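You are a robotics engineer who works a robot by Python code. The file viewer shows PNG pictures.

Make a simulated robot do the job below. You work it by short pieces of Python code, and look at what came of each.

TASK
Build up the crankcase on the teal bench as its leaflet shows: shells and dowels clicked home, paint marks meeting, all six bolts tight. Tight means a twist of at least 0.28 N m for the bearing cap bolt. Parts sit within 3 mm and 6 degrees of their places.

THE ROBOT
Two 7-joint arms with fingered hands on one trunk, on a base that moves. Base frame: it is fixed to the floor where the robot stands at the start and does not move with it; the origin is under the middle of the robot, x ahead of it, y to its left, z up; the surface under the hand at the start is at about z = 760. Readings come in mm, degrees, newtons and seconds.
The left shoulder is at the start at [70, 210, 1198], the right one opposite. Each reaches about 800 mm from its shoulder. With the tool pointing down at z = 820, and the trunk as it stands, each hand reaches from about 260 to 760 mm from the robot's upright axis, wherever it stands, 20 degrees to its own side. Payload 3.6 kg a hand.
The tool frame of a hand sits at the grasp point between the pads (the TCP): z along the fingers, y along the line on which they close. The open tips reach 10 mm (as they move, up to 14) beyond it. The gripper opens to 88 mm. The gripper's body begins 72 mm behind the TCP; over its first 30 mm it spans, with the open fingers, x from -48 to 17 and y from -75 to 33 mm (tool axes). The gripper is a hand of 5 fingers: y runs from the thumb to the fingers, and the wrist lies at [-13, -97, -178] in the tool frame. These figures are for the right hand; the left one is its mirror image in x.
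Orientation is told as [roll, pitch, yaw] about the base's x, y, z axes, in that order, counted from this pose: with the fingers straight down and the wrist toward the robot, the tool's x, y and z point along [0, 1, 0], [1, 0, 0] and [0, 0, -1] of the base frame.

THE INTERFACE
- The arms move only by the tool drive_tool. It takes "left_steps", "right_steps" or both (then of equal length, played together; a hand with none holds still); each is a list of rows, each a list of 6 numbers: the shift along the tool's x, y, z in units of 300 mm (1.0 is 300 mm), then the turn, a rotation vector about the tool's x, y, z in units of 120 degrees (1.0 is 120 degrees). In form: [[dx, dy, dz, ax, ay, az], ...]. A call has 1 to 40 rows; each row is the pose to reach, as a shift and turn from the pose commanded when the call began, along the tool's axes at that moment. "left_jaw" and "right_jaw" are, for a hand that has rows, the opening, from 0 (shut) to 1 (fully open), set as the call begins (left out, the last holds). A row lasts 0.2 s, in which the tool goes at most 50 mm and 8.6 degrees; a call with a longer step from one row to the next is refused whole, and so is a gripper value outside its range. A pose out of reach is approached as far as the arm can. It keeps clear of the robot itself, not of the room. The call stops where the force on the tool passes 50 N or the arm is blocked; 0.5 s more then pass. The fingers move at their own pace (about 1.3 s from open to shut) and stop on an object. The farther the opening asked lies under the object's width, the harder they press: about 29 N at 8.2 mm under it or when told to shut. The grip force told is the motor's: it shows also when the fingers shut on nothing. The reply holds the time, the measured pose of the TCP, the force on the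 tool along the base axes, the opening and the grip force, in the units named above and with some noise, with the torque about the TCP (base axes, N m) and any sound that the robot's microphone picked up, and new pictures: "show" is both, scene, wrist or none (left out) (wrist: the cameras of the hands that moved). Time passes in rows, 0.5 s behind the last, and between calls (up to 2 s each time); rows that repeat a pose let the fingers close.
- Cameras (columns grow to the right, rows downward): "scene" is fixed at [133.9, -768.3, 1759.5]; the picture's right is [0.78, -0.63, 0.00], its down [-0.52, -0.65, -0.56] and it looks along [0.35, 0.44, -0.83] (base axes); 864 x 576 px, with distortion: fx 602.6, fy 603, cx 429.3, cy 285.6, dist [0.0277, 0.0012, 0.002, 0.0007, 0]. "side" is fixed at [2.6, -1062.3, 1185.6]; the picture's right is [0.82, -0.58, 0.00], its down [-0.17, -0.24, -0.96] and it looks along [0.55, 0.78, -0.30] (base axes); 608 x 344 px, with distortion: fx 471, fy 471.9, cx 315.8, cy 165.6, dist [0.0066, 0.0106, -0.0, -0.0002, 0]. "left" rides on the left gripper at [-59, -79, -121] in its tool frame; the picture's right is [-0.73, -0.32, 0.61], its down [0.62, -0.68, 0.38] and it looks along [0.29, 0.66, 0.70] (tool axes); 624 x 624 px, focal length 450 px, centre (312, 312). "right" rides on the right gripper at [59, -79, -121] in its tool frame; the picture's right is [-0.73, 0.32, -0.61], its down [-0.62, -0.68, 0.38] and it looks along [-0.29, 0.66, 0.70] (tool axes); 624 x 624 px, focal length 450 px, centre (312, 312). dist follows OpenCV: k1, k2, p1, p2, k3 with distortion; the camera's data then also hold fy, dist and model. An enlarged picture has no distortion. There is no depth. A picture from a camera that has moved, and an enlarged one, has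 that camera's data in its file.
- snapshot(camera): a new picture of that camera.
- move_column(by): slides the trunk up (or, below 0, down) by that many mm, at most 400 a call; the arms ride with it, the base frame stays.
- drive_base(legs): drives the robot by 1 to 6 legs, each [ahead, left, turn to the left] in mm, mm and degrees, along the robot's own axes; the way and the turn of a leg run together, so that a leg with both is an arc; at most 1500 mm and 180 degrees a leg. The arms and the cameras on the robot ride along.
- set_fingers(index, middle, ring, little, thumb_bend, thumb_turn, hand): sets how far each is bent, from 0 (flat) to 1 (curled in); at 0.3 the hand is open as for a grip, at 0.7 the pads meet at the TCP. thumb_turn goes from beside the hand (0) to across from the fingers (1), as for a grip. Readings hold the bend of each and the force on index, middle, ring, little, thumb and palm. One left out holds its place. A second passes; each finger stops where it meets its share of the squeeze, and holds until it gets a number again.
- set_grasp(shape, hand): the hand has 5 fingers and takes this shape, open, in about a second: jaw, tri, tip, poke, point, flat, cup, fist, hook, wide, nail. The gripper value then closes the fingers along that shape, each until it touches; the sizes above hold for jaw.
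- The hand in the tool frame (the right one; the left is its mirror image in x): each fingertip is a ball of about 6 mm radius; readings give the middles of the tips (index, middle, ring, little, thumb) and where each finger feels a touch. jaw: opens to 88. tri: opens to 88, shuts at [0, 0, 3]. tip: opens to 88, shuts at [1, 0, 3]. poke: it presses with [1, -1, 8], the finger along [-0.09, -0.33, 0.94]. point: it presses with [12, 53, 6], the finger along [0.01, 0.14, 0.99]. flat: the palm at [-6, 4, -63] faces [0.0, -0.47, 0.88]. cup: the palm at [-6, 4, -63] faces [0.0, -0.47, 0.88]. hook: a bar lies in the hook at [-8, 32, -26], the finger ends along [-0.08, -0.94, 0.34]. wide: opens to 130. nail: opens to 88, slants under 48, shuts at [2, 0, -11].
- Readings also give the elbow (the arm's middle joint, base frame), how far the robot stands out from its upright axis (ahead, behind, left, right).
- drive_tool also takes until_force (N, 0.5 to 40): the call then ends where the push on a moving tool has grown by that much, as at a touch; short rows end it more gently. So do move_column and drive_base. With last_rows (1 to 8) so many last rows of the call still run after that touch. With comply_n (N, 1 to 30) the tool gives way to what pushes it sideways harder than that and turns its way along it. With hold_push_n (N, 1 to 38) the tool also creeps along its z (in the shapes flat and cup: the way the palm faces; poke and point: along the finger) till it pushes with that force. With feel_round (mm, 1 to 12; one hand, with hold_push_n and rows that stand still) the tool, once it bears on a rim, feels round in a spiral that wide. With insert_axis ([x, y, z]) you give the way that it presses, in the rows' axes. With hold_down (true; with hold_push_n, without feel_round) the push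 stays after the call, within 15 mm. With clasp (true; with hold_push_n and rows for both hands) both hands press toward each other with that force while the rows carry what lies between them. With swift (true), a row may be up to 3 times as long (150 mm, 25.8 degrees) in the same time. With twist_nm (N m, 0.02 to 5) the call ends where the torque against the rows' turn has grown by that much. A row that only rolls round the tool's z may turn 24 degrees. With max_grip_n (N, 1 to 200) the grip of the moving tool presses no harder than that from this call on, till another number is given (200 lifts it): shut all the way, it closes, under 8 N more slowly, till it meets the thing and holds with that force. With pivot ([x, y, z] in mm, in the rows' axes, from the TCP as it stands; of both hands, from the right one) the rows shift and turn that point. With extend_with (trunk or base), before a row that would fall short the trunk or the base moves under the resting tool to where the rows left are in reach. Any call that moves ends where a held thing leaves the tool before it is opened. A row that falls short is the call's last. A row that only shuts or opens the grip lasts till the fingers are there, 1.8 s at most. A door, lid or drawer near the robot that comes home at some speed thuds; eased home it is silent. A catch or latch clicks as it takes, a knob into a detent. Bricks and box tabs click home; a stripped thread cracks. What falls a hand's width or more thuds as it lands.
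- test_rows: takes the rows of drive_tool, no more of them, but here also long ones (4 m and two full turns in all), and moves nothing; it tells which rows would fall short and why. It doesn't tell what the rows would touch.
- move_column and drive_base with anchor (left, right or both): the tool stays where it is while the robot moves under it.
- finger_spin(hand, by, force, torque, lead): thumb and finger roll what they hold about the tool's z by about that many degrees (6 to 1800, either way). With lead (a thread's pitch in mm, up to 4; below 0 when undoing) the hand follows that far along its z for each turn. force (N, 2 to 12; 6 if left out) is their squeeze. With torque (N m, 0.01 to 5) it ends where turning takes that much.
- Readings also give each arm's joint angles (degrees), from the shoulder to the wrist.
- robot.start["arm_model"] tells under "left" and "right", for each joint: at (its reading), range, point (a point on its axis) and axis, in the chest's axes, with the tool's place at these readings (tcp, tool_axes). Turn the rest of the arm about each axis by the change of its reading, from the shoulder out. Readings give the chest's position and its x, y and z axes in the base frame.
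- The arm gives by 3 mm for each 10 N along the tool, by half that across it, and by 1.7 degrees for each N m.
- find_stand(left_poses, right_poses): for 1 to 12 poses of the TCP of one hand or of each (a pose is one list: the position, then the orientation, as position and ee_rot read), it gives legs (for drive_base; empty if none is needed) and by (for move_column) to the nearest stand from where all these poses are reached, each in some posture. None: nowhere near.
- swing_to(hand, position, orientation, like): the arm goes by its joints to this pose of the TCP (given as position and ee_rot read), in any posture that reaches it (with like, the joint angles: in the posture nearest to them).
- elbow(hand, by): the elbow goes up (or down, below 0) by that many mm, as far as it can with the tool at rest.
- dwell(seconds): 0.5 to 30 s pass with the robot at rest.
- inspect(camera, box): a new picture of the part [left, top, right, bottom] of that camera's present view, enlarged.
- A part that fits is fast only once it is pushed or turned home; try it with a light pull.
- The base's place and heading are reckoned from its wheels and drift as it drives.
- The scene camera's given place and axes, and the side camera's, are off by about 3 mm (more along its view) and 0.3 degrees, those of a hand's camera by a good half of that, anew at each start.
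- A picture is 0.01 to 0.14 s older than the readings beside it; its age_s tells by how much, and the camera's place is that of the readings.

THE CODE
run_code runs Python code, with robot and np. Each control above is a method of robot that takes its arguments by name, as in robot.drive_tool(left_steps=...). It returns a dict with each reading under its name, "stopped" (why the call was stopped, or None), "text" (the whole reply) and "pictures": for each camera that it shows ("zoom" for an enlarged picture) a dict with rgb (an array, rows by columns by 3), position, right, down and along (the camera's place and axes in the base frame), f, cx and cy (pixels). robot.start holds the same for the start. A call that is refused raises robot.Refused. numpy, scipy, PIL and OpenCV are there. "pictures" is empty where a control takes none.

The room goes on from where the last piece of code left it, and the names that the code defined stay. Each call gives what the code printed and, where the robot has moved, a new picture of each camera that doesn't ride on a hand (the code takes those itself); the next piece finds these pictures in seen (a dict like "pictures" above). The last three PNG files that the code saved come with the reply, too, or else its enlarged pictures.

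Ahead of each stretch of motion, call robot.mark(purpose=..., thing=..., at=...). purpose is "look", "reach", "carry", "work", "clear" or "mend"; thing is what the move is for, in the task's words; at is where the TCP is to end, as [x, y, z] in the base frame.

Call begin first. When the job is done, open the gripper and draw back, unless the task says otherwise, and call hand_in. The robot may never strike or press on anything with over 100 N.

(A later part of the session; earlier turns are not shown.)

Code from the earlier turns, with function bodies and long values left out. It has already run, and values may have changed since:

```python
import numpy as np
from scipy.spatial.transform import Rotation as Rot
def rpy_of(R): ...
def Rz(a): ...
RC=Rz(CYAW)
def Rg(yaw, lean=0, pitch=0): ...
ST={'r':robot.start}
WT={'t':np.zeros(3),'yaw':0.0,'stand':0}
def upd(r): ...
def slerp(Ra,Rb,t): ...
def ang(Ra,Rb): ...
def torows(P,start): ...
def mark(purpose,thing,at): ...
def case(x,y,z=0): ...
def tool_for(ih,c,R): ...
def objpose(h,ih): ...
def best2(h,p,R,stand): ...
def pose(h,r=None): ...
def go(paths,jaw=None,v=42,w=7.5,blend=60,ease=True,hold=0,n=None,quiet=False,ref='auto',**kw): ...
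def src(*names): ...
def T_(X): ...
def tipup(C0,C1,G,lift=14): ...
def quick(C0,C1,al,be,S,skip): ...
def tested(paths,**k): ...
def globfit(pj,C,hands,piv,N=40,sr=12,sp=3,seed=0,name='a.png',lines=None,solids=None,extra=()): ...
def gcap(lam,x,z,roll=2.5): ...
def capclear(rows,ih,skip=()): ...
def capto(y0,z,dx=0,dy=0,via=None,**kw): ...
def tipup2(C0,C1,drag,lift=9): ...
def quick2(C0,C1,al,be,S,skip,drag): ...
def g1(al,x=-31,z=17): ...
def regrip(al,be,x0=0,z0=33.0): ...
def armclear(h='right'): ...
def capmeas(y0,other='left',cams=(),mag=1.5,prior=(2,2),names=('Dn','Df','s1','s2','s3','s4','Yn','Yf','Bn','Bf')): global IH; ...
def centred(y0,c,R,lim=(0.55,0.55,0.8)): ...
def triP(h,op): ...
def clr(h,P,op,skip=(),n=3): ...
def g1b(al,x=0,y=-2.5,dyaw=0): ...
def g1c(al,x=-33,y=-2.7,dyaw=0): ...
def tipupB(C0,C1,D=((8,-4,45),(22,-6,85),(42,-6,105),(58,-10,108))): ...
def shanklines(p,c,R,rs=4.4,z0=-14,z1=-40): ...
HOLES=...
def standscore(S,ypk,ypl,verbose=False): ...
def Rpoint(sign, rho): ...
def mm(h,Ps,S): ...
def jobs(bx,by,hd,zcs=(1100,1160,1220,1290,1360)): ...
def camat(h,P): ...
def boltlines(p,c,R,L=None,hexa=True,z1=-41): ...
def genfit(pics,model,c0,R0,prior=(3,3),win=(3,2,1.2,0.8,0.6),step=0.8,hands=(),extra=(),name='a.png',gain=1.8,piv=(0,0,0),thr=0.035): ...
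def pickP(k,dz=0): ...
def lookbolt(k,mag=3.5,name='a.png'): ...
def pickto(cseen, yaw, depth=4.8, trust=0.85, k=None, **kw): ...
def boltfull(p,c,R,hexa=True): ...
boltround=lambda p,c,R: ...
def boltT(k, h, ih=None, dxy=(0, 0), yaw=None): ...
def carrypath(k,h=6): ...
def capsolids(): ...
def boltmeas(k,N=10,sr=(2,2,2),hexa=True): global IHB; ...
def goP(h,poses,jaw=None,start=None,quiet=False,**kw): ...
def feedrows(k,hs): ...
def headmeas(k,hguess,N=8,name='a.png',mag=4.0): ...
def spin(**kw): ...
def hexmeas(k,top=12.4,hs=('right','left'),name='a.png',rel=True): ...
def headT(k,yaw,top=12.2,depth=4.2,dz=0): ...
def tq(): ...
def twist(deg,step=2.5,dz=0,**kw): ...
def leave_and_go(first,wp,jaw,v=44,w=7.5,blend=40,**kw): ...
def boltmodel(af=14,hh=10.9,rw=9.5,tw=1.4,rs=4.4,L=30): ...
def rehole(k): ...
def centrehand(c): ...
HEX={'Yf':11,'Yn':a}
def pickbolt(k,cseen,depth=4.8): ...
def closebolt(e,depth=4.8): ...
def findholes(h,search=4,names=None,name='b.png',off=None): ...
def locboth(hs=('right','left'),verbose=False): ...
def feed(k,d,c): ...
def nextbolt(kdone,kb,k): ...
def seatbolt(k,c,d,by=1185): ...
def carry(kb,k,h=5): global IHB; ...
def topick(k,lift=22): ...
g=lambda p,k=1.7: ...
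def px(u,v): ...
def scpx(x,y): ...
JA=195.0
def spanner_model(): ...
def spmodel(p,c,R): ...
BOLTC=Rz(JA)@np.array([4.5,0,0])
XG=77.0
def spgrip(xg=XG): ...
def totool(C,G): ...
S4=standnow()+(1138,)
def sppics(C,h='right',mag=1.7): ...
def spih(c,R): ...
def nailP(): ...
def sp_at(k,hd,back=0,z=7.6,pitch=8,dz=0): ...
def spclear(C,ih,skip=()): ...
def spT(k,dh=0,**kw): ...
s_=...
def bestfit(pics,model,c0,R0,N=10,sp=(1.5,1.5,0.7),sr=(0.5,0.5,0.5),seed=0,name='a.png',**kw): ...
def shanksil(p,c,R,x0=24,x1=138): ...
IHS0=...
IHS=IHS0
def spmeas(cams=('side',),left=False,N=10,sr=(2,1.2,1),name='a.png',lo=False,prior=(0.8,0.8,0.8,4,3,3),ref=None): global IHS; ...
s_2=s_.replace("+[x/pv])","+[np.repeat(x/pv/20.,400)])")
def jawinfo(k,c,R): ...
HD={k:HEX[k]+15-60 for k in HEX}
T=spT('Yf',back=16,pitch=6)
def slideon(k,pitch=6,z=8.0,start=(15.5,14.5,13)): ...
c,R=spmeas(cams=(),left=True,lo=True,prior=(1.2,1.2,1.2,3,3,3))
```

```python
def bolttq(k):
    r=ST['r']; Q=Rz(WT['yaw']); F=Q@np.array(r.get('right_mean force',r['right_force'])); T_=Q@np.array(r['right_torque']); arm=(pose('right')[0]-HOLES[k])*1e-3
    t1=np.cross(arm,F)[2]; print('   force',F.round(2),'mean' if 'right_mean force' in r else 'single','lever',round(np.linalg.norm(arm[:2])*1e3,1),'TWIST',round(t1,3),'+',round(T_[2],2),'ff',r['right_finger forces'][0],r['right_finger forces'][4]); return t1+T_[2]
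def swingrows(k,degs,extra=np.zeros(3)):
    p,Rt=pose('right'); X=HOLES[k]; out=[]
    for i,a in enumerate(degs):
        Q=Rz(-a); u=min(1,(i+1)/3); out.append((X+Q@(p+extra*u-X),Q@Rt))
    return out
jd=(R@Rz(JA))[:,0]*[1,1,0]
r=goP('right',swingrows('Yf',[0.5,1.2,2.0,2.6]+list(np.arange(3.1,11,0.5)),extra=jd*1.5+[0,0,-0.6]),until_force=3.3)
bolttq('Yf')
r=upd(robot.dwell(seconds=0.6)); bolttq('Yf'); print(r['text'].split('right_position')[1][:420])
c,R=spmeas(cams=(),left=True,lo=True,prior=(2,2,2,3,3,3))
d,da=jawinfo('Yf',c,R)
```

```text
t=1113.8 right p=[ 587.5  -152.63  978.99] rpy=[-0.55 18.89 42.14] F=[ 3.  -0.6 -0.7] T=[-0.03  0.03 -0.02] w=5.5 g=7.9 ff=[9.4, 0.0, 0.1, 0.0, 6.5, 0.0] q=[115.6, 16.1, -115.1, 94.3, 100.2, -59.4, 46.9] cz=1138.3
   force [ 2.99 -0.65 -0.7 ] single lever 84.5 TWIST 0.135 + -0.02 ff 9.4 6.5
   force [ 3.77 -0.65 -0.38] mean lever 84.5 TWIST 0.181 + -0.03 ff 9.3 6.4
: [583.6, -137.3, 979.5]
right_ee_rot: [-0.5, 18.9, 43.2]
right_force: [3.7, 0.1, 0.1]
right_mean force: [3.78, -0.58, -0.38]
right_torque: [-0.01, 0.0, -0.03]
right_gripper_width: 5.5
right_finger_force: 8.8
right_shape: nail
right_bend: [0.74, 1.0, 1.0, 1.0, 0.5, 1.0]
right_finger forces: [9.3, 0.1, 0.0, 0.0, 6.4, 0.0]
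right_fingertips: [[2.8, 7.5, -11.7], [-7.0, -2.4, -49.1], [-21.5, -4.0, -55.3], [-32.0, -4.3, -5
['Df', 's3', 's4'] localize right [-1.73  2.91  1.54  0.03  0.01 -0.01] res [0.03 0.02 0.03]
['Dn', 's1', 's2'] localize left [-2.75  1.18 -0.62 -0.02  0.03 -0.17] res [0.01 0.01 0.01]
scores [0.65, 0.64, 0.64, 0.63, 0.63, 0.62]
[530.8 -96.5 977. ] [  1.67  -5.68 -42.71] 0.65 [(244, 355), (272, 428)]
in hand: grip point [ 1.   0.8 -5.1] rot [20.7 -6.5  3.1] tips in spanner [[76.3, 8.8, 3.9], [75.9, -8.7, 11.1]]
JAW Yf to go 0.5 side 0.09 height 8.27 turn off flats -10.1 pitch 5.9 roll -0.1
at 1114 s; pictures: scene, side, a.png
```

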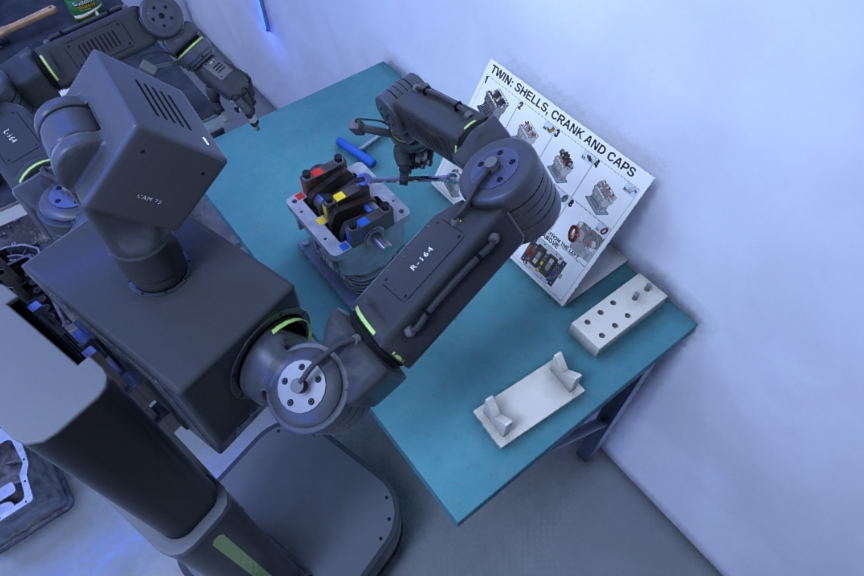

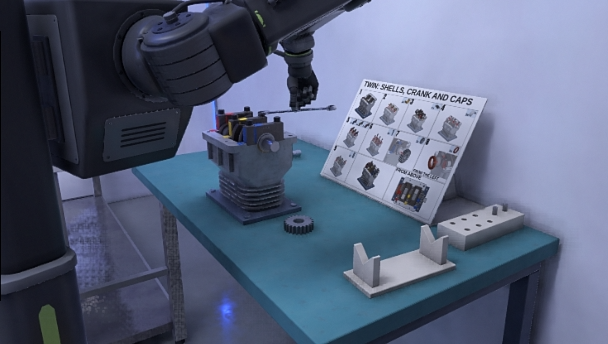

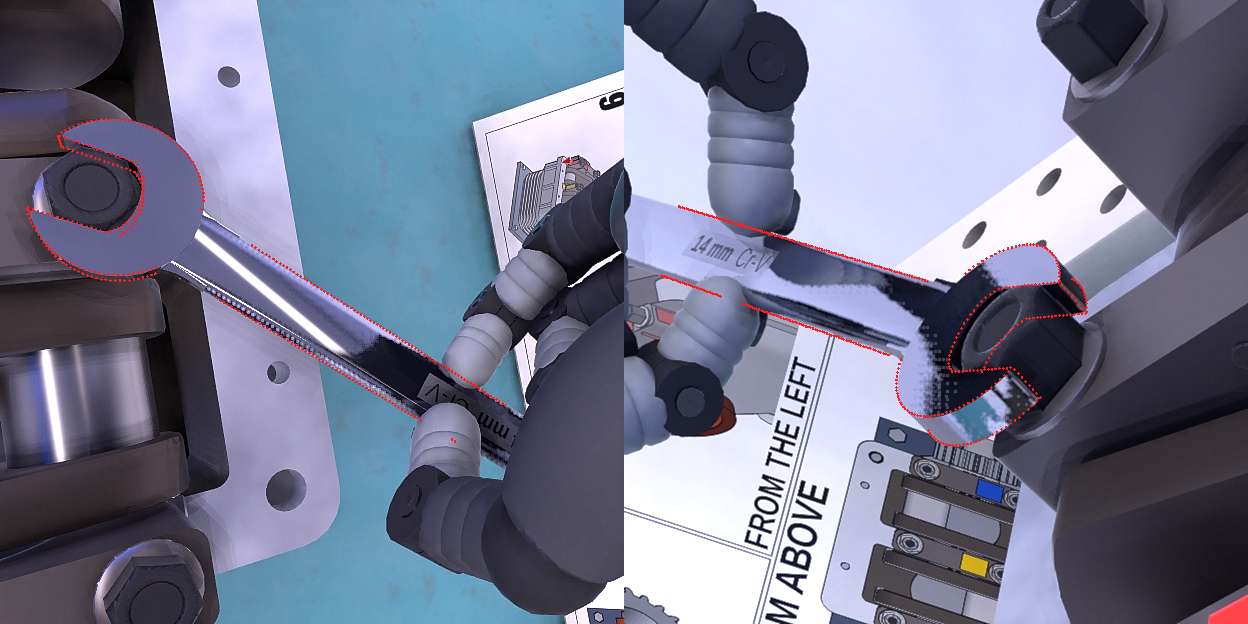

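```python
def swingby(k,deg,radial=0,step=0.6,lim=5.0):
    n=int(np.ceil(deg/step)); p,Rt=pose('right'); u=(p-HOLES[k])*[1,1,0]; u/=np.linalg.norm(u)
    rows=swingrows(k,list(np.linspace(deg/n,deg,n)),extra=u*radial); rows+= [rows[-1]]*3
    r=goP('right',rows,quiet=True,until_force=lim); print('t',r['clock'],'yaw',rpy_of(pose('right')[1])[2].round(1),r['stopped'],[l for l in r['text'].split('\n') if 'heard' in l]); return bolttq(k)
tw=swingby('Yf',3,radial=0.7)
if tw<0.33: tw=swingby('Yf',3)
c,R=spmeas(cams=(),left=True,lo=True,prior=(2,2,2,3,3,3),N=5)
d,da=jawinfo('Yf',c,R)
```

```text
t 1116.2 yaw 38.8 None []
   force [ 3.82  0.6  -0.95] mean lever 85.7 TWIST 0.275 + -0.03 ff 9.5 6.3
t 1118.1 yaw 36.1 None []
   force [ 4.11  0.35 -0.67] mean lever 84.7 TWIST 0.281 + -0.03 ff 9.8 6.1
['Df', 's3'] localize right [-2.41  1.51  0.05  0.01  0.01  0.02] res [0.   0.01]
['Dn', 's1', 's2'] localize left [-2.68  1.11 -0.65 -0.    0.04 -0.17] res [0.02 0.02 0.01]
scores [0.65, 0.64, 0.58, 0.56, 0.52]
[530.5 -96.8 976.9] [  1.8   -5.55 -48.54] 0.65 [(231, 349), (288, 445)]
in hand: grip point [ 0.9  1.3 -4.7] rot [20.7 -6.4  3.4] tips in spanner [[76.0, 8.7, 3.5], [77.2, -8.6, 11.5]]
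JAW Yf to go 0.4 side 0.1 height 8.26 turn off flats -16.0 pitch 5.8 roll -0.3
at 1118 s; pictures: scene, side, a.png
```

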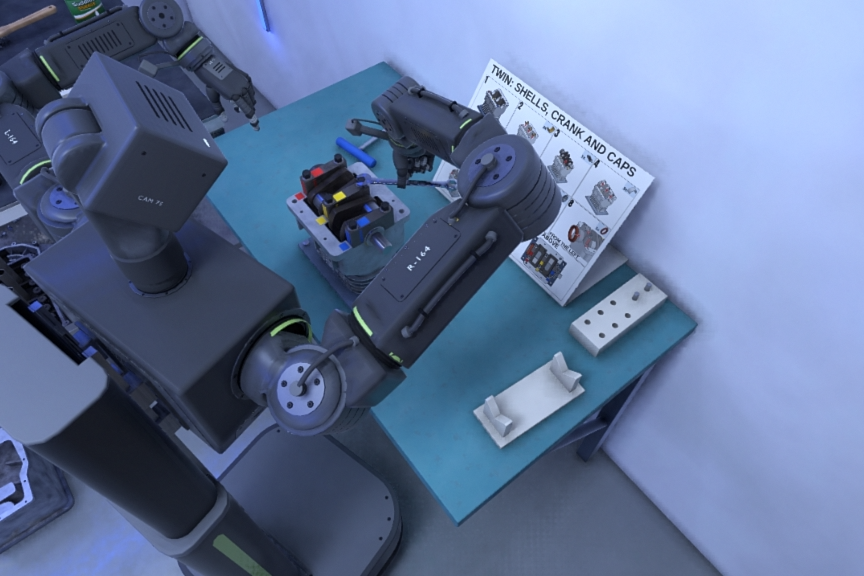

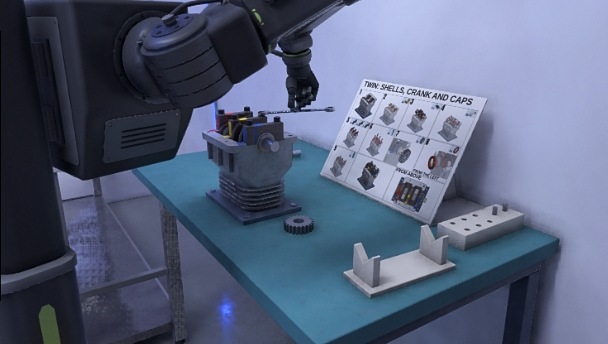

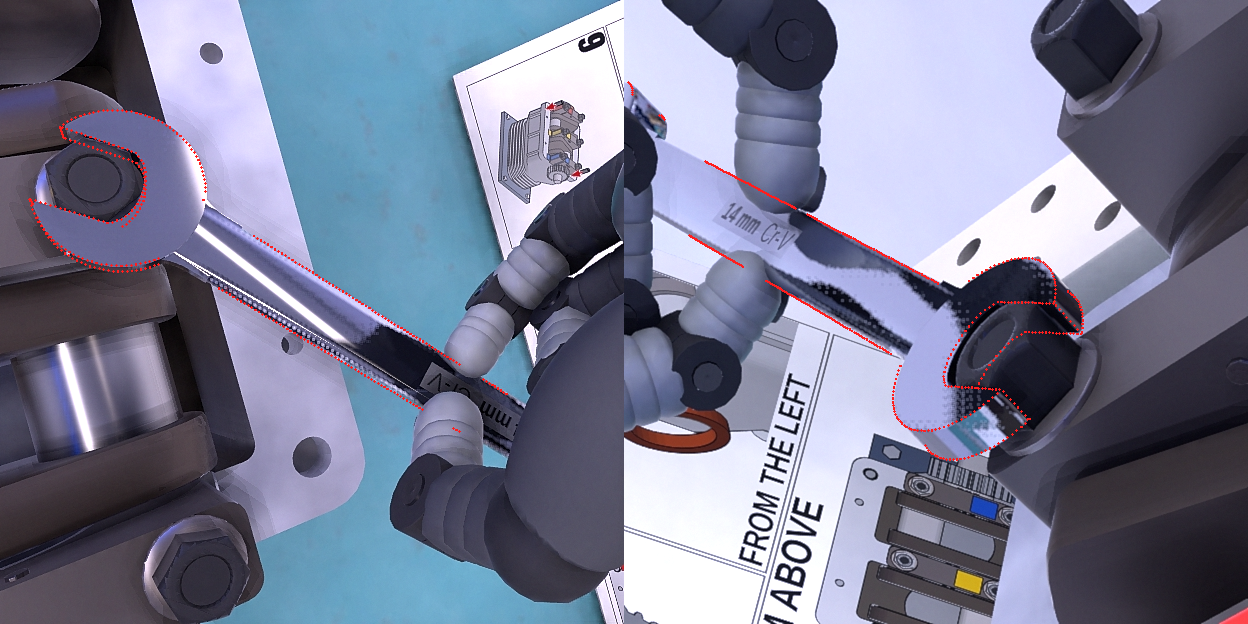

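```python
print(pose('right')[0], rpy_of(pose('right')[1]), ST['r']['right_force'], ST['r'].get('right_mean force'))
print(HEX,HD,JA,BOLTC)
C=objpose('right',IHS); jawinfo('Yf',*C)
for a in (0,5,10,15,20,25):
    Q=Rz(-a); X=HOLES['Yf']; Cc=(X+Q@(C[0]-X),Q@C[1]); T=tool_for(IHS,*Cc)
    print(a,spclear(Cc,IHS,skip=('hYf',)), best2('right',T[0],T[1],S4))
print(ST['r']['text'])
```

```text
[ 579.57 -156.67  980.41] [-0.6  18.84 36.01] [4.2, -0.2, -0.1] [4.1, 0.42, -0.67]
{'Yf': 12.5, 'Yn': np.float64(13.595453593658906), 'Bf': np.float64(13.027710820095399), 'Bn': np.float64(11.046207496173952), 'Rf': np.float64(25.00526421207353), 'Rn': np.float64(11.975943010000295)} {'Yf': -32.5, 'Yn': np.float64(-31.404546406341094), 'Bf': np.float64(-31.9722891799046), 'Bn': np.float64(-33.95379250382605), 'Rf': np.float64(-19.994735787926473), 'Rn': np.float64(-33.02405698999971)} 195.0 [-4.35 -1.16  0.  ]
JAW Yf to go 0.4 side 0.1 height 8.26 turn off flats -16.0 pitch 5.8 roll -0.3
0 ((26.5, 'hBf'), (13.0, 'capY')) (np.float64(24.12192286620028), array([ 122.09,   13.88, -122.88,   96.67,  104.99,  -54.25,   53.14]), np.float64(441.1011717607109), array([ 493.04, -450.33, 1286.29]))
5 ((21.3, 'hBf'), (12.9, 'capY')) (np.float64(24.372630225794566), array([ 122.59,   14.43, -122.63,   98.81,  103.14,  -55.57,   60.24]), np.float64(433.4262867530289), array([ 492.06, -453.52, 1288.46]))
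10 ((16.5, 'hBf'), (13.1, 'capY')) (np.float64(23.916343768320218), array([ 123.01,   14.85, -122.29,  100.81,  101.57,  -57.08,   67.21]), np.float64(426.1129989581548), array([ 491.14, -455.96, 1290.33]))
15 ((12.8, 'hBf'), (13.5, 'capY')) (np.float64(22.23546271870626), array([ 123.35,   15.13, -121.85,  102.65,  100.3 ,  -58.76,   74.02]), np.float64(419.2372954839928), array([ 490.33, -457.62, 1291.9 ]))
20 ((10.7, 'hBf'), (14.0, 'capY')) (np.float64(22.465225638751676), array([ 126.28,   13.6 , -124.53,  104.34,  102.06,  -57.41,   79.99]), np.float64(412.8746152105229), array([ 482.18, -452.13, 1304.81]))
25 ((8.2, 'hBf'), (8.9, 'hBf')) (np.float64(21.713465577506682), array([ 126.48,   13.63, -123.89,  105.84,  101.31,  -59.29,   86.57]), np.float64(407.09850873668245), array([ 481.46, -452.26, 1305.93]))
clock: 1118.1
left_position: [415.6, 152.0, 1009.4]
left_ee_rot: [0.2, -4.8, -62.6]
left_force: [-0.1, -0.3, -0.6]
left_mean force: [0.15, -0.32, -0.01]
left_torque: [0.02, 0.01, 0.02]
left_gripper_width: 57.4
left_finger_force: 0.2
left_shape: tip
left_bend: [0.43, 0.93, 0.95, 0.96, 0.43, 1.0]
left_finger forces: [0.0, 0.0, 0.0, 0.0, 0.1, 0.0]
left_fingertips: [[0.4, 35.4, 3.4], [6.6, -2.9, -39.9], [21.0, -5.4, -47.2], [31.0, -7.3, -51.1], [0.0, -35.5, 1.7]]
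left_joint angles: [87.7, 85.6, -79.7, 105.2, 127.7, -75.6, -60.7]
left_elbow: [82.8, 247.0, 1141.4]
right_position: [579.1, -143.4, 978.9]
right_ee_rot: [-0.5, 18.9, 37.2]
right_force: [4.2, -0.2, -0.1]
right_mean force: [4.1, 0.42, -0.67]
right_torque: [0.0, 0.03, -0.03]
right_gripper_width: 5.4
right_finger_force: 8.2
right_shape: nail
right_bend: [0.74, 1.0, 1.0, 1.0, 0.5, 1.0]
right_finger forces: [9.8, 0.0, 0.1, 0.1, 6.1, 0.1]
right_fingertips: [[3.0, 8.1, -10.8], [-7.0, -2.4, -49.1], [-21.5, -4.0, -55.3], [-32.0, -4.3, -58.7], [0.9, -10.8, -12.3]]
right_touch: [[1.5, 5.0, -9.1], -, -, -, [0.6, -7.7, -5.2]]
right_joint angles: [118.3, 16.2, -117.2, 97.1, 100.0, -59.1, 55.0]
right_elbow: [503.5, -451.4, 1267.9]
right joints allow a turn about the tool's z of: [70.0, -90.0]
trunk travel left (down, up): [-674.0, 266.0]
robot x, y, heading: [104.2, -278.9, 15.6]
stands out: [556.0, 267.0, 575.0, 338.0]
chest position: [105.9, -278.9, 1136.8]
chest axes: [[0.9632, 0.2689, -0.0035], [-0.2689, 0.9632, -0.0012], [0.0031, 0.0021, 1.0]]
at 1118 s; pictures: none, as the robot has not moved
```

```python
mark('work','bearing cap bolt (yellow cap, far side): tighten with the spanner',tuple(swingrows('Yf',[5])[0][0]))
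t=swingby('Yf',5); print(t)
```

```text
t 1120.7 yaw 30.8 None []
   force [ 3.52  1.58 -0.52] mean lever 84.7 TWIST 0.319 + 0.0 ff 10.5 5.2
0.31884913548239463
at 1121 s; pictures: scene, side
```

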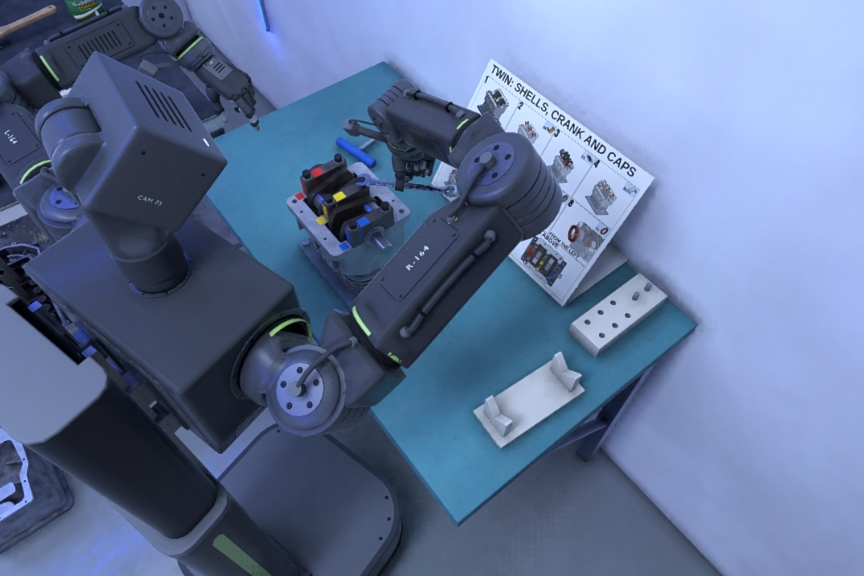

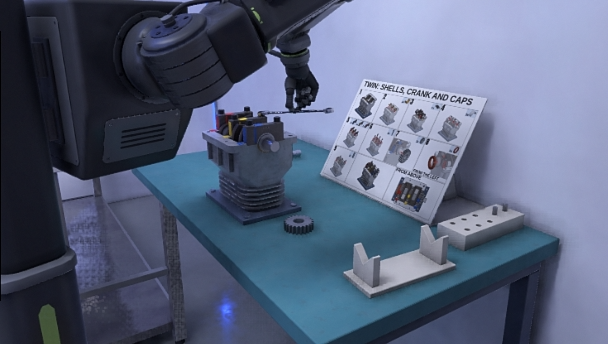

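```python
t=swingby('Yf',6); print(t)
c,R=spmeas(cams=(),left=True,lo=True,prior=(1.2,1.2,1.2,3,3,3)); jawinfo('Yf',c,R)
```

```text
t 1123.5 yaw 25.2 None []
   force [ 5.56  2.9  -0.54] mean lever 84.9 TWIST 0.532 + -0.04 ff 11.3 4.8
0.4919665283447738
['Df', 's3'] localize right [-2.71  1.74  0.21  0.01  0.01  0.05] res [0.01 0.02]
['Dn', 's1', 's2'] localize left [-1.73  2.01 -0.76  0.01  0.02 -0.16] res [0.02 0.02 0.  ]
scores [0.64, 0.64, 0.64, 0.63, 0.63, 0.55]
[530.  -97.7 976.9] [  1.23  -5.29 -59.4 ] 0.63 [(220, 360), (317, 478)]
in hand: grip point [ 1.2  1.5 -5. ] rot [20.1 -6.2  3.4] tips in spanner [[76.5, 8.1, 3.4], [76.0, -9.9, 11.0]]
JAW Yf to go 0.5 side 0.07 height 8.23 turn off flats -26.8 pitch 5.4 roll 0.2
at 1124 s; pictures: scene, side, a.png
```

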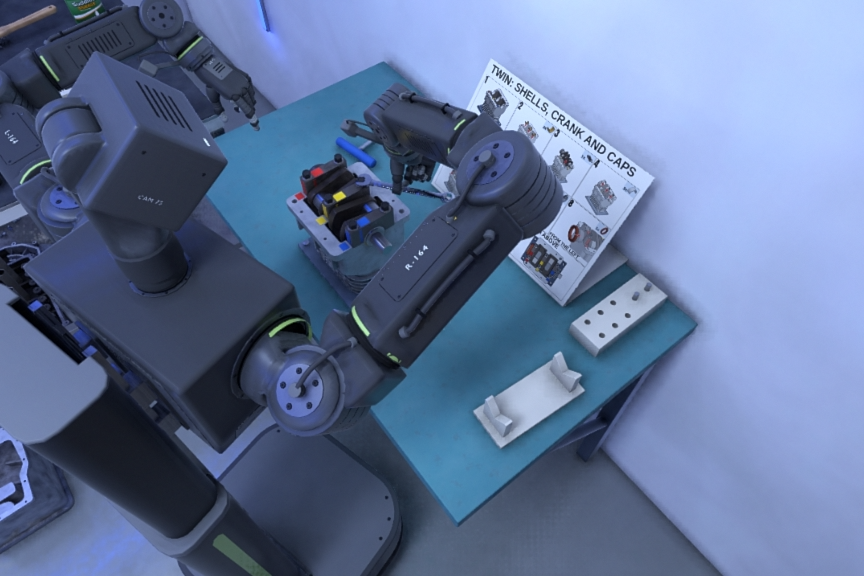

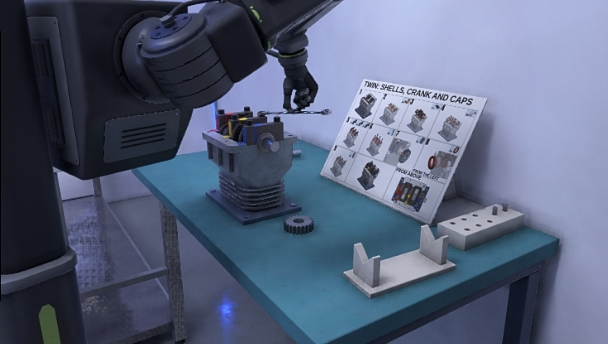

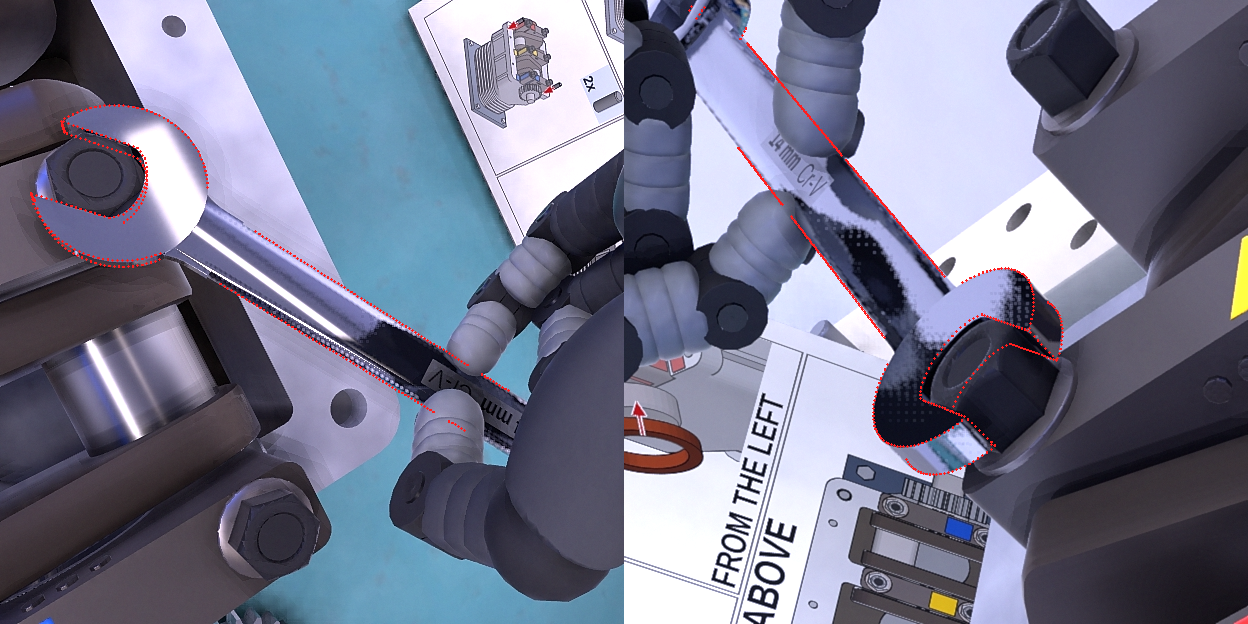

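```python
TQ={'Yf':0.5}
for k in ['Yn','Rn','Rf','Bf','Bn']:
    for dh in (0,60):
        for pitch in (6,9,12):
            out=[]
            C0=sp_at(k,HD[k]+dh,pitch=pitch,z=8)
            cl=[];ms=[]
            for a in (0,8,16,24,30):
                Q=Rz(-a); X=HOLES[k]; Cc=(X+Q@(C0[0]-X),Q@C0[1]); cl.append(spclear(Cc,IHS,skip=('h'+k,)))
                if a in(0,30) and pitch==9:
                    T=tool_for(IHS,*Cc); b=best2('right',T[0],T[1],S4); ms.append(None if b is None else round(float(b[0]),1))
            print(k,round(HD[k]+dh),pitch,'hand',min(c[0] for c in cl),'spanner',min(c[1] for c in cl),ms)
```

```text
Yn -31 6 hand (4.0, 'hBf') spanner (2.8, 'hBf') []
Yn -31 9 hand (7.8, 'hBf') spanner (7.4, 'hBf') [27.1, 23.3]
Yn -31 12 hand (11.7, 'hBf') spanner (11.0, 'capY') []
Yn 29 6 hand (1.9, 'hYf') spanner (-0.2, 'hYf') []
Yn 29 9 hand (5.3, 'hYf') spanner (2.9, 'hYf') [23.4, 29.3]
Yn 29 12 hand (9.0, 'hYf') spanner (5.9, 'hYf') []
Rn -33 6 hand (4.0, 'hYf') spanner (2.8, 'hYf') []
Rn -33 9 hand (7.6, 'hYf') spanner (7.4, 'hYf') [22.6, 20.5]
Rn -33 12 hand (11.5, 'hYf') spanner (11.0, 'capR') []
Rn 27 6 hand (1.8, 'hRf') spanner (-0.3, 'hRf') []
Rn 27 9 hand (5.2, 'hRf') spanner (2.8, 'hRf') [10.4, 19.5]
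Rn 27 12 hand (8.9, 'hRf') spanner (5.9, 'hRf') []
Rf -20 6 hand (24.2, 'hYf') spanner (12.2, 'capR') []
Rf -20 9 hand (25.5, 'hYf') spanner (13.0, 'capR') [20.7, 21.9]
Rf -20 12 hand (27.1, 'hYf') spanner (13.9, 'capR') []
Rf 40 6 hand (56.2, 'flange') spanner (12.3, 'capR') []
Rf 40 9 hand (59.6, 'flange') spanner (13.1, 'capR') [-30.0, 11.4]
Rf 40 12 hand (61.3, 'capR') spanner (14.0, 'capR') []
Bf -32 6 hand (57.0, 'flange') spanner (12.1, 'capB') []
Bf -32 9 hand (60.4, 'flange') spanner (13.0, 'capB') [24.9, 20.8]
Bf -32 12 hand (61.1, 'capB') spanner (13.8, 'capB') []
Bf 28 6 hand (40.8, 'hYf') spanner (12.4, 'capB') []
Bf 28 9 hand (42.2, 'hYf') spanner (13.3, 'capB') [25.8, 26.9]
Bf 28 12 hand (43.8, 'hYf') spanner (14.2, 'capB') []
Bn -34 6 hand (12.0, 'hBf') spanner (8.0, 'capB') []
Bn -34 9 hand (14.3, 'hBf') spanner (9.4, 'capB') [25.5, 16.7]
Bn -34 12 hand (17.1, 'hBf') spanner (10.8, 'capB') []
Bn 26 6 hand (1.9, 'hBf') spanner (-0.2, 'hBf') []
Bn 26 9 hand (5.3, 'hBf') spanner (2.9, 'hBf') [29.6, 30.2]
Bn 26 12 hand (9.0, 'hBf') spanner (6.0, 'hBf') []
at 1124 s; pictures: none, as the robot has not moved
```

```python
def unload(k,deg=4.5):
    rows=swingrows(k,list(-np.linspace(deg/3,deg,3)))
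    r=goP('right',rows,quiet=True); print('t',r['clock'],'yaw',rpy_of(pose('right')[1])[2].round(1),r['stopped']); return bolttq(k)
mark('clear','spanner off the yellow cap far bolt',tuple(swingrows('Yf',[-4.5])[0][0]))
unload('Yf')
C=objpose('right',IHS); jawinfo('Yf',*C)
```

```text
t 1124.6 yaw 29.6 None
   force [ 0.28 -1.11 -0.9 ] single lever 85.0 TWIST -0.032 + 0.0 ff 9.7 7.1
JAW Yf to go 2.8 side -1.01 height 7.57 turn off flats -22.5 pitch 5.4 roll 0.2
at 1125 s; pictures: scene, side
```

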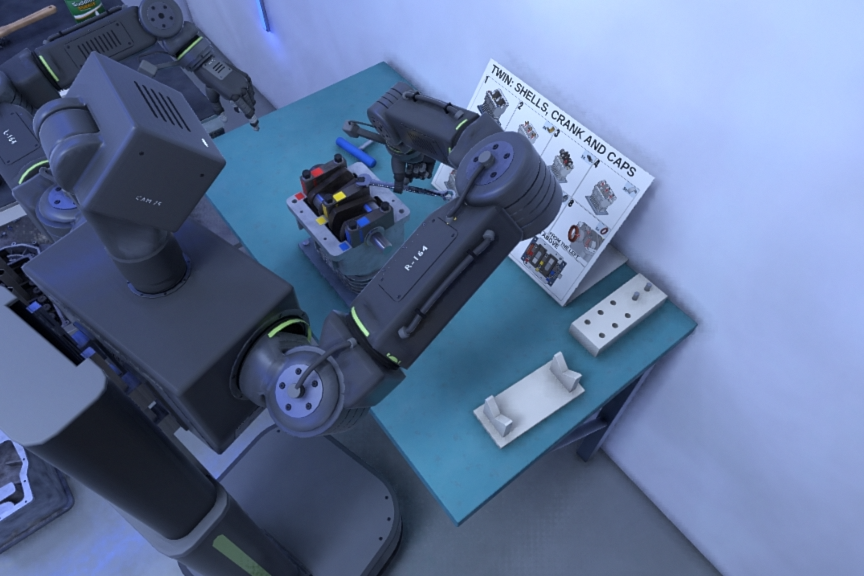

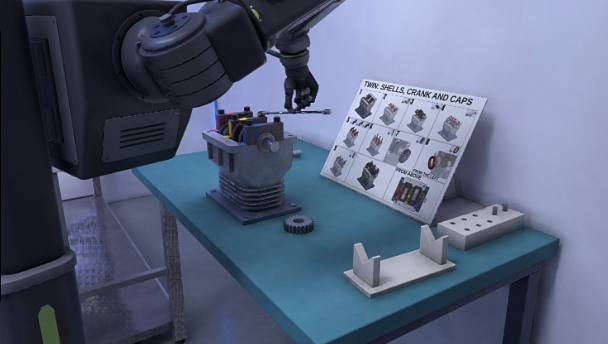

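```python
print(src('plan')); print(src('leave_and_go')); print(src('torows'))
def nextrows(k,pitch=9,back=16,hi=15,dh=0,v=22):
    p,Rt=pose('right'); c,R=objpose('right',IHS); j=(R@Rz(JA))[:,0]*[1,1,0]; j/=np.linalg.norm(j)
    first=[(p-j*b+[0,0,z],Rt) for b,z in ((1.0,1.5),(2.5,4.5),(4,8.5),(5,13))]
    A=first[-1]; Bh=spT(k,dh=dh,back=back,pitch=pitch,z=8,dz=hi); B=spT(k,dh=dh,back=back,pitch=pitch,z=8)
    d=np.linalg.norm(Bh[0]-A[0]); n=int(max(4,np.ceil(d/v*1.3),np.ceil(ang(A[1],Bh[1])/5*1.3)))
    mid=[]
    for i in range(1,n+1):
        u=i/n; s=0.6*(3*u*u-2*u**3)+0.4*u; mid.append((A[0]+(Bh[0]-A[0])*s+[0,0,3*np.sin(np.pi*u)],slerp(A[1],Bh[1],s)))
    last=[(B[0]+[0,0,z],B[1]) for z in (hi*0.6,hi*0.25,0.8,0)]
    return first+mid+last
def showclear(rows,skip=()):
    for i,(p,R) in enumerate(rows):
        C=(p+R@IHS[0],R@IHS[1]); print(i,p.round(1),spclear(C,IHS,skip))
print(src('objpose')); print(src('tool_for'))
```

```text
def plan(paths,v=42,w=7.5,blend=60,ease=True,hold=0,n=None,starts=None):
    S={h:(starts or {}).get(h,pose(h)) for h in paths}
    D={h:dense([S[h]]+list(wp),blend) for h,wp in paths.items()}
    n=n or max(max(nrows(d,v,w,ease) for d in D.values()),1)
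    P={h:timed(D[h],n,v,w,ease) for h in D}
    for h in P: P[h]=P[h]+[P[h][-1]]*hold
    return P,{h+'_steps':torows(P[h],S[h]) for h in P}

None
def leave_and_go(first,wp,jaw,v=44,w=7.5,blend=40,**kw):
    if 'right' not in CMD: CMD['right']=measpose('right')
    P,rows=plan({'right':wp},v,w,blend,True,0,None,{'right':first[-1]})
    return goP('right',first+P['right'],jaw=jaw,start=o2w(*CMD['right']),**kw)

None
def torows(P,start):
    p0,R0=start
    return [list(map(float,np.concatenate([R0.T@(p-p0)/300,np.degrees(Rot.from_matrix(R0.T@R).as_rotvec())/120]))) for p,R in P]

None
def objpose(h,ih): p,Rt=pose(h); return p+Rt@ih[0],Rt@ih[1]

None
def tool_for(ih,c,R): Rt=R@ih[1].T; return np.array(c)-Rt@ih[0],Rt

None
at 1125 s; pictures: none, as the robot has not moved
```

```python
rows=nextrows('Yn',9); showclear(rows)
r=robot.test_rows(right_steps=torows(rows,pose('right'))); print(r['text'][:600])
```

```text
0 [ 574.  -165.8  980.6] ((21.3, 'hBf'), (15.1, 'crankin'))
1 [ 575.1 -166.7  983.6] ((24.1, 'hBf'), (18.2, 'crankin'))
2 [ 576.3 -167.7  987.6] ((27.8, 'hBf'), (20.9, 'hYf'))
3 [ 577.1 -168.3  992.1] ((31.6, 'hBf'), (23.4, 'hYf'))
4 [ 573.9 -165.9  994. ] ((31.3, 'hBf'), (20.6, 'hYf'))
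5 [ 569.  -162.1  996.1] ((30.6, 'hBf'), (17.5, 'hYf'))
6 [ 562.9 -157.5  997.9] ((30.0, 'hBf'), (16.7, 'hYf'))
7 [ 556.5 -152.6  999.3] ((29.0, 'hBf'), (16.2, 'hYf'))
8 [ 550.4 -147.9 1000. ] ((28.2, 'hBf'), (17.3, 'hYf'))
9 [ 545.5 -144.1 1000. ] ((28.2, 'hBf'), (19.4, 'hYf'))
10 [ 542.3 -141.7  999.3] ((28.1, 'hBf'), (20.0, 'hYf'))
11 [ 542.3 -141.7  993.3] ((22.9, 'hBf'), (15.9, 'hYf'))
12 [ 542.3 -141.7  988.1] ((18.0, 'hBf'), (13.3, 'hYf'))
13 [ 542.3 -141.7  985.1] ((15.1, 'hBf'), (10.7, 'capY'))
14 [ 542.3 -141.7  984.3] ((14.3, 'hBf'), (9.9, 'capY'))
every row is in reach
right fingertips at the last pose, as now bent (base frame): [[541.0, -117.0, 992.0], [549.0, -119.0, 1032.0], [560.0, -128.0, 1040.0], [568.0, -132.0, 1044.0], [531.0, -132.0, 998.0]]
at 1125 s; pictures: scene, side
```

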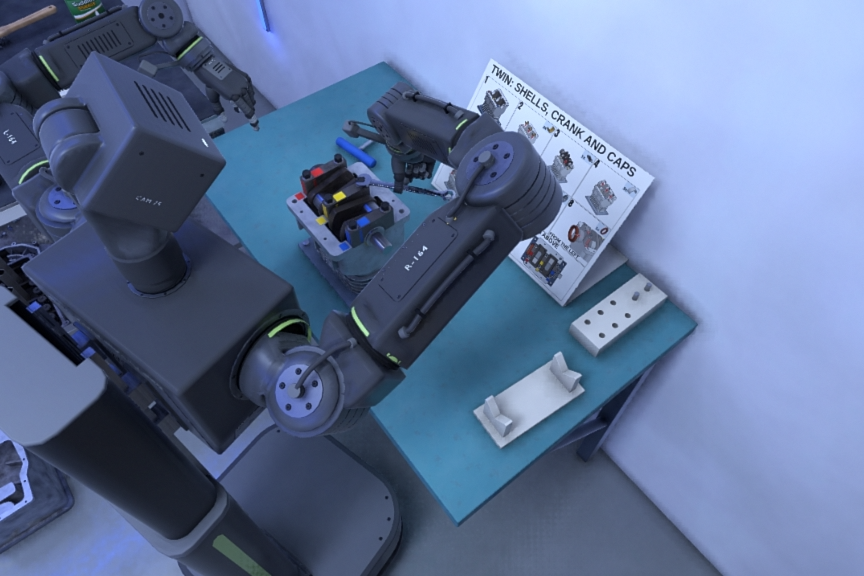

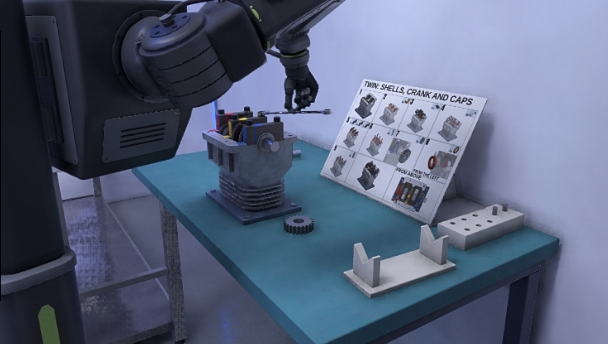

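```python
mark('carry','spanner to the yellow cap near bolt',tuple(rows[-1][0]))
r=goP('right',rows,until_force=4)
c,R=spmeas(cams=(),left=True,lo=True,prior=(1.2,1.2,1.2,3,3,3)); jawinfo('Yn',c,R)
```

```text
t=1126.0 right p=[ 573.66 -166.85  984.73] rpy=[-0.48 18.82 29.55] F=[-1.3  1.1 -1.4] T=[ 0.    0.03 -0.02] w=4.7 g=7.8 ff=[9.3, 0.0, 0.0, 0.0, 9.1, 0.0] q=[120.4, 16.9, -118.3, 100.2, 99.5, -59.8, 63.3] cz=1137.6
   >> stopped in row 5 (right hand): the force on the tool changed by as much as was asked; the commanded pose now lies on the row's line, as far along as the tool got
['Df', 's3'] localize right [-2.21  2.1   0.13  0.02  0.01 -0.01] res [0.01 0.01]
['Dn', 's1', 's2'] localize left [-1.68  1.72 -0.75  0.03  0.02 -0.15] res [0.03 0.03 0.  ]
scores [0.49, 0.47, 0.46, 0.44, 0.44, 0.33]
[530.3 -97.6 977. ] [  2.11  -8.55 -55.22] 0.49 [(189, 363), (239, 500)]
in hand: grip point [ 3.3  2.7 -4.6] rot [21.2 -9.3  2.2] tips in spanner [[78.1, 6.4, 4.0], [78.9, -11.6, 10.4]]
JAW Yn to go 53.7 side 42.62 height 8.07 turn off flats -23.6 pitch 8.8 roll 0.2
at 1126 s; pictures: scene, side, a.png
```

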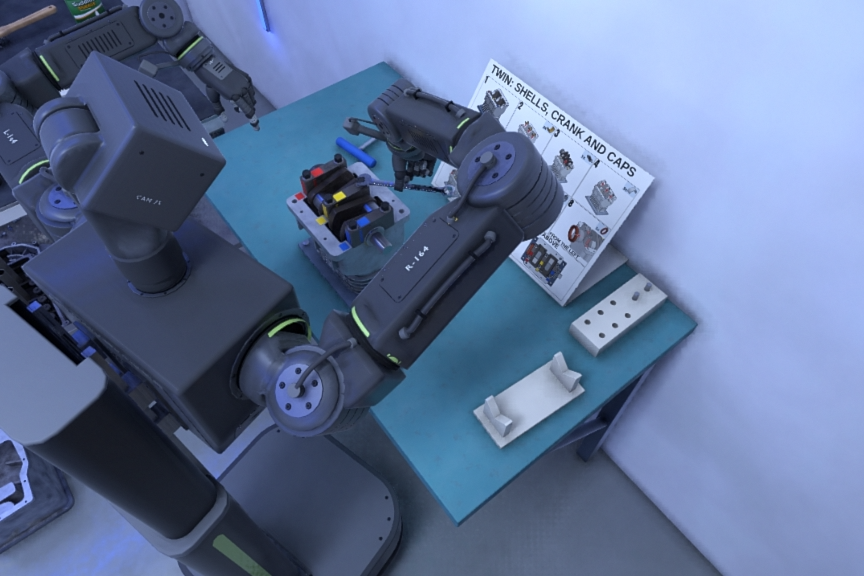

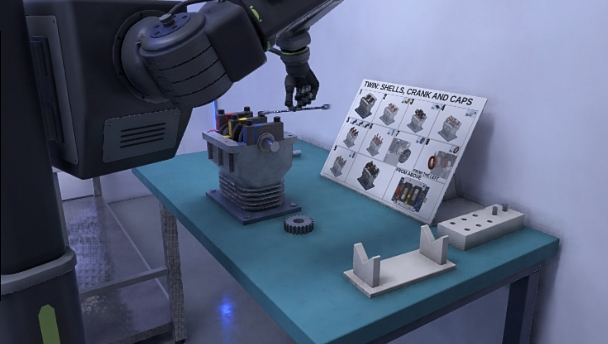

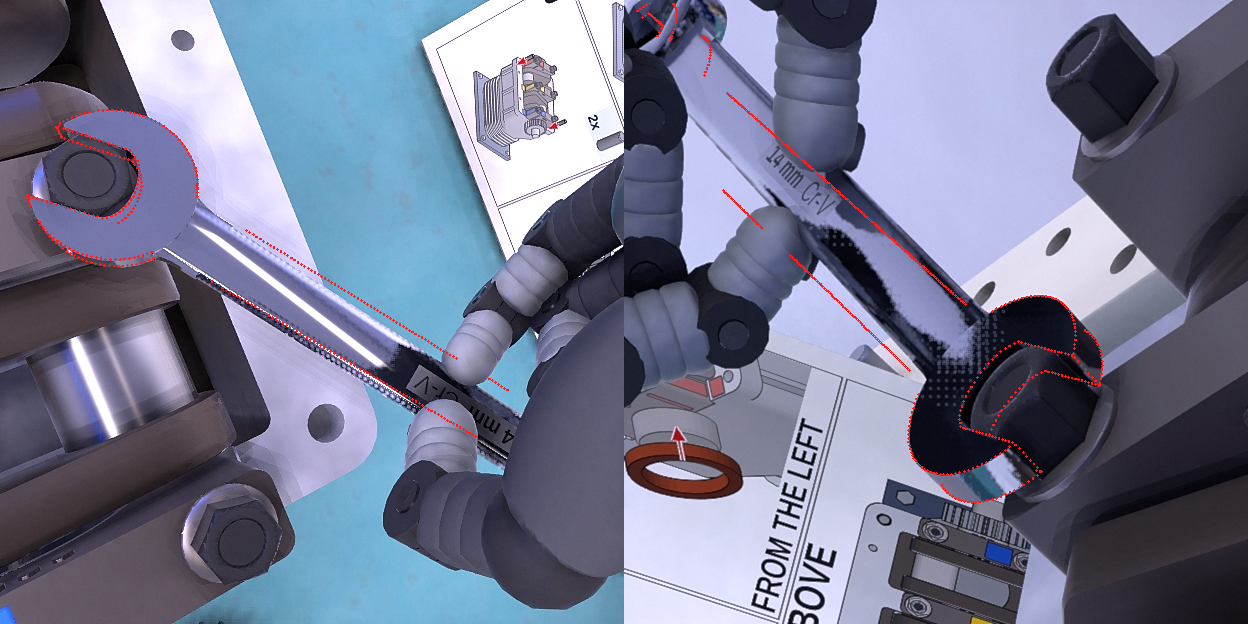

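```python
IHS_a=IHS
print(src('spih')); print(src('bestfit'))
c,R=spmeas(cams=('side',),left=True,lo=False,N=24,sr=(2,3,2),prior=(3,3,3,5,6,4)); jawinfo('Yf',c,R)
```

```text
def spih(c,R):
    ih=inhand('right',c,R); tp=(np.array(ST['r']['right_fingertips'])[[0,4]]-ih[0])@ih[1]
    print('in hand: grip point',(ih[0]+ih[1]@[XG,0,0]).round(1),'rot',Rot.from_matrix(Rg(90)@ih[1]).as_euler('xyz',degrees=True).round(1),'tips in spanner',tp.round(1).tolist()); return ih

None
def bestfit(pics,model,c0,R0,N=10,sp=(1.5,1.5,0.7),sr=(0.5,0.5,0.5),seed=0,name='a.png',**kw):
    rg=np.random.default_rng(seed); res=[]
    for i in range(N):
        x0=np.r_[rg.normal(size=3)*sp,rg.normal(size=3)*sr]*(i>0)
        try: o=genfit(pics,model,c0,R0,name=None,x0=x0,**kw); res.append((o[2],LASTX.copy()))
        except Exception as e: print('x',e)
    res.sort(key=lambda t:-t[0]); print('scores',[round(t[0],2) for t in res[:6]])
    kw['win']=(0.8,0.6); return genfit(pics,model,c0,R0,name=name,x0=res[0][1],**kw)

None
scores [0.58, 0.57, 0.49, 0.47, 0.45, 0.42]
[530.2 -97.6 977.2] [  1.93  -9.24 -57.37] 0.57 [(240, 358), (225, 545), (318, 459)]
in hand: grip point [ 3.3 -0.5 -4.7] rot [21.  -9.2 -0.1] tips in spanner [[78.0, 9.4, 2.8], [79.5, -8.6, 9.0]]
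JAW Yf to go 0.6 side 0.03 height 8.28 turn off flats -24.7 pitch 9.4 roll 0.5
at 1126 s; pictures: a.png
```

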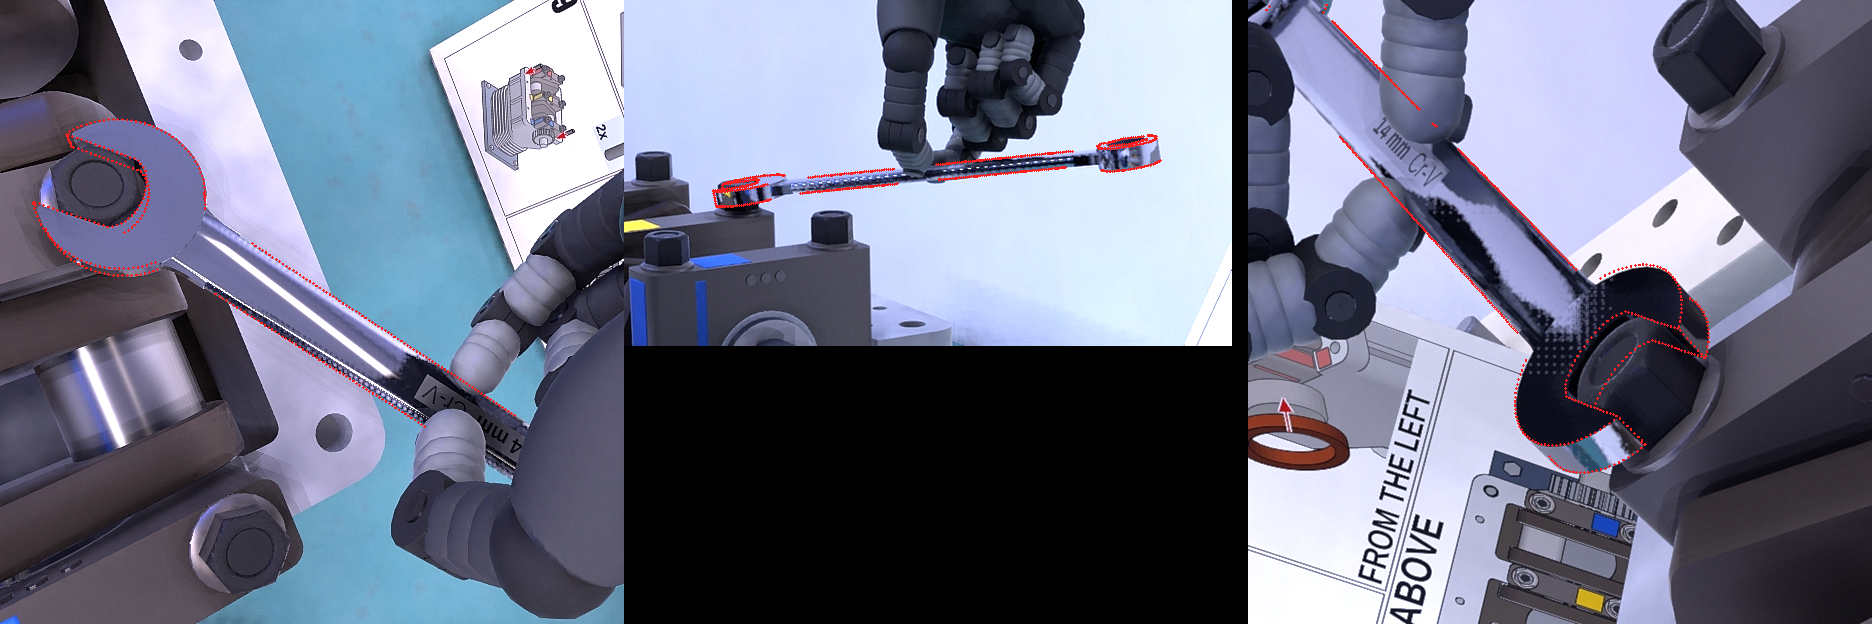

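```python
def mkih(gp,rot):
    Rr=Rg(90).T@Rot.from_euler('xyz',rot,degrees=True).as_matrix(); return np.array(gp)-Rr@[XG,0,0],Rr
t_=mkih([3.3,-0.5,-4.7],[21,-9.2,-0.1]); print(t_[0]-IHS[0],ang(t_[1],IHS[1]))
IHn=mkih([1.6,1.2,-4.7],[20.8,-8.8,1.8])
c0,R0=c,R
Q=Rz(-1.0); X=HOLES['Yf']; Cn=(X+Q@(c0-X),Q@R0)
Tn=tool_for(IHn,*Cn); p,Rt=pose('right'); print(Tn[0]-p,rpy_of(Tn[1]),rpy_of(Rt))
mark('mend','free the spanner jaw on the yellow cap far bolt',tuple(Tn[0]))
rows=[(p+(Tn[0]-p)*u,slerp(Rt,Tn[1],u)) for u in (0.5,1,1,1,1)]
r=goP('right',rows); bolttq('Yf')
c,R=spmeas(cams=('side',),left=True,lo=True,N=12,sr=(2,2,2),prior=(2,2,2,4,4,4),ref=IHn); jawinfo('Yf',c,R)
```

```text
[-0.    0.07 -0.05] 0.04207291614341338
[-3.55 -0.09  0.56] [-1.56 18.58 26.59] [-0.5  18.83 29.53]
t=1127.1 right p=[ 571.19 -167.77  985.37] rpy=[-1.67 18.5  26.44] F=[2.7 0.2 0.6] T=[ 0.02  0.03 -0.07] w=4.7 g=8.0 ff=[9.9, 0.1, 0.1, 0.0, 7.7, 0.1] q=[121.4, 16.0, -118.8, 100.9, 99.0, -60.8, 67.3] cz=1137.6
   force [ 2.74  0.53 -0.2 ] mean lever 86.1 TWIST 0.225 + -0.07 ff 9.9 7.7
['Df', 's3'] localize right [-1.54  2.7   0.38  0.03  0.01 -0.  ] res [0.01 0.01]
['Dn', 's1', 's2'] localize left [-1.8   1.88 -0.89  0.    0.03 -0.14] res [0.02 0.01 0.01]
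scores [0.56, 0.56, 0.56, 0.56, 0.51, 0.46]
[530.1 -97.5 977.3] [  2.05  -9.74 -58.73] 0.56 [(230, 355), (239, 546), (303, 463)]
in hand: grip point [ 2.4  0.1 -4.7] rot [20.9 -9.1  1.5] tips in spanner [[77.2, 8.8, 3.1], [79.2, -10.1, 10.4]]
JAW Yf to go 0.5 side 0.15 height 8.29 turn off flats -26.0 pitch 9.9 roll 0.6
at 1127 s; pictures: scene, side, a.png
```

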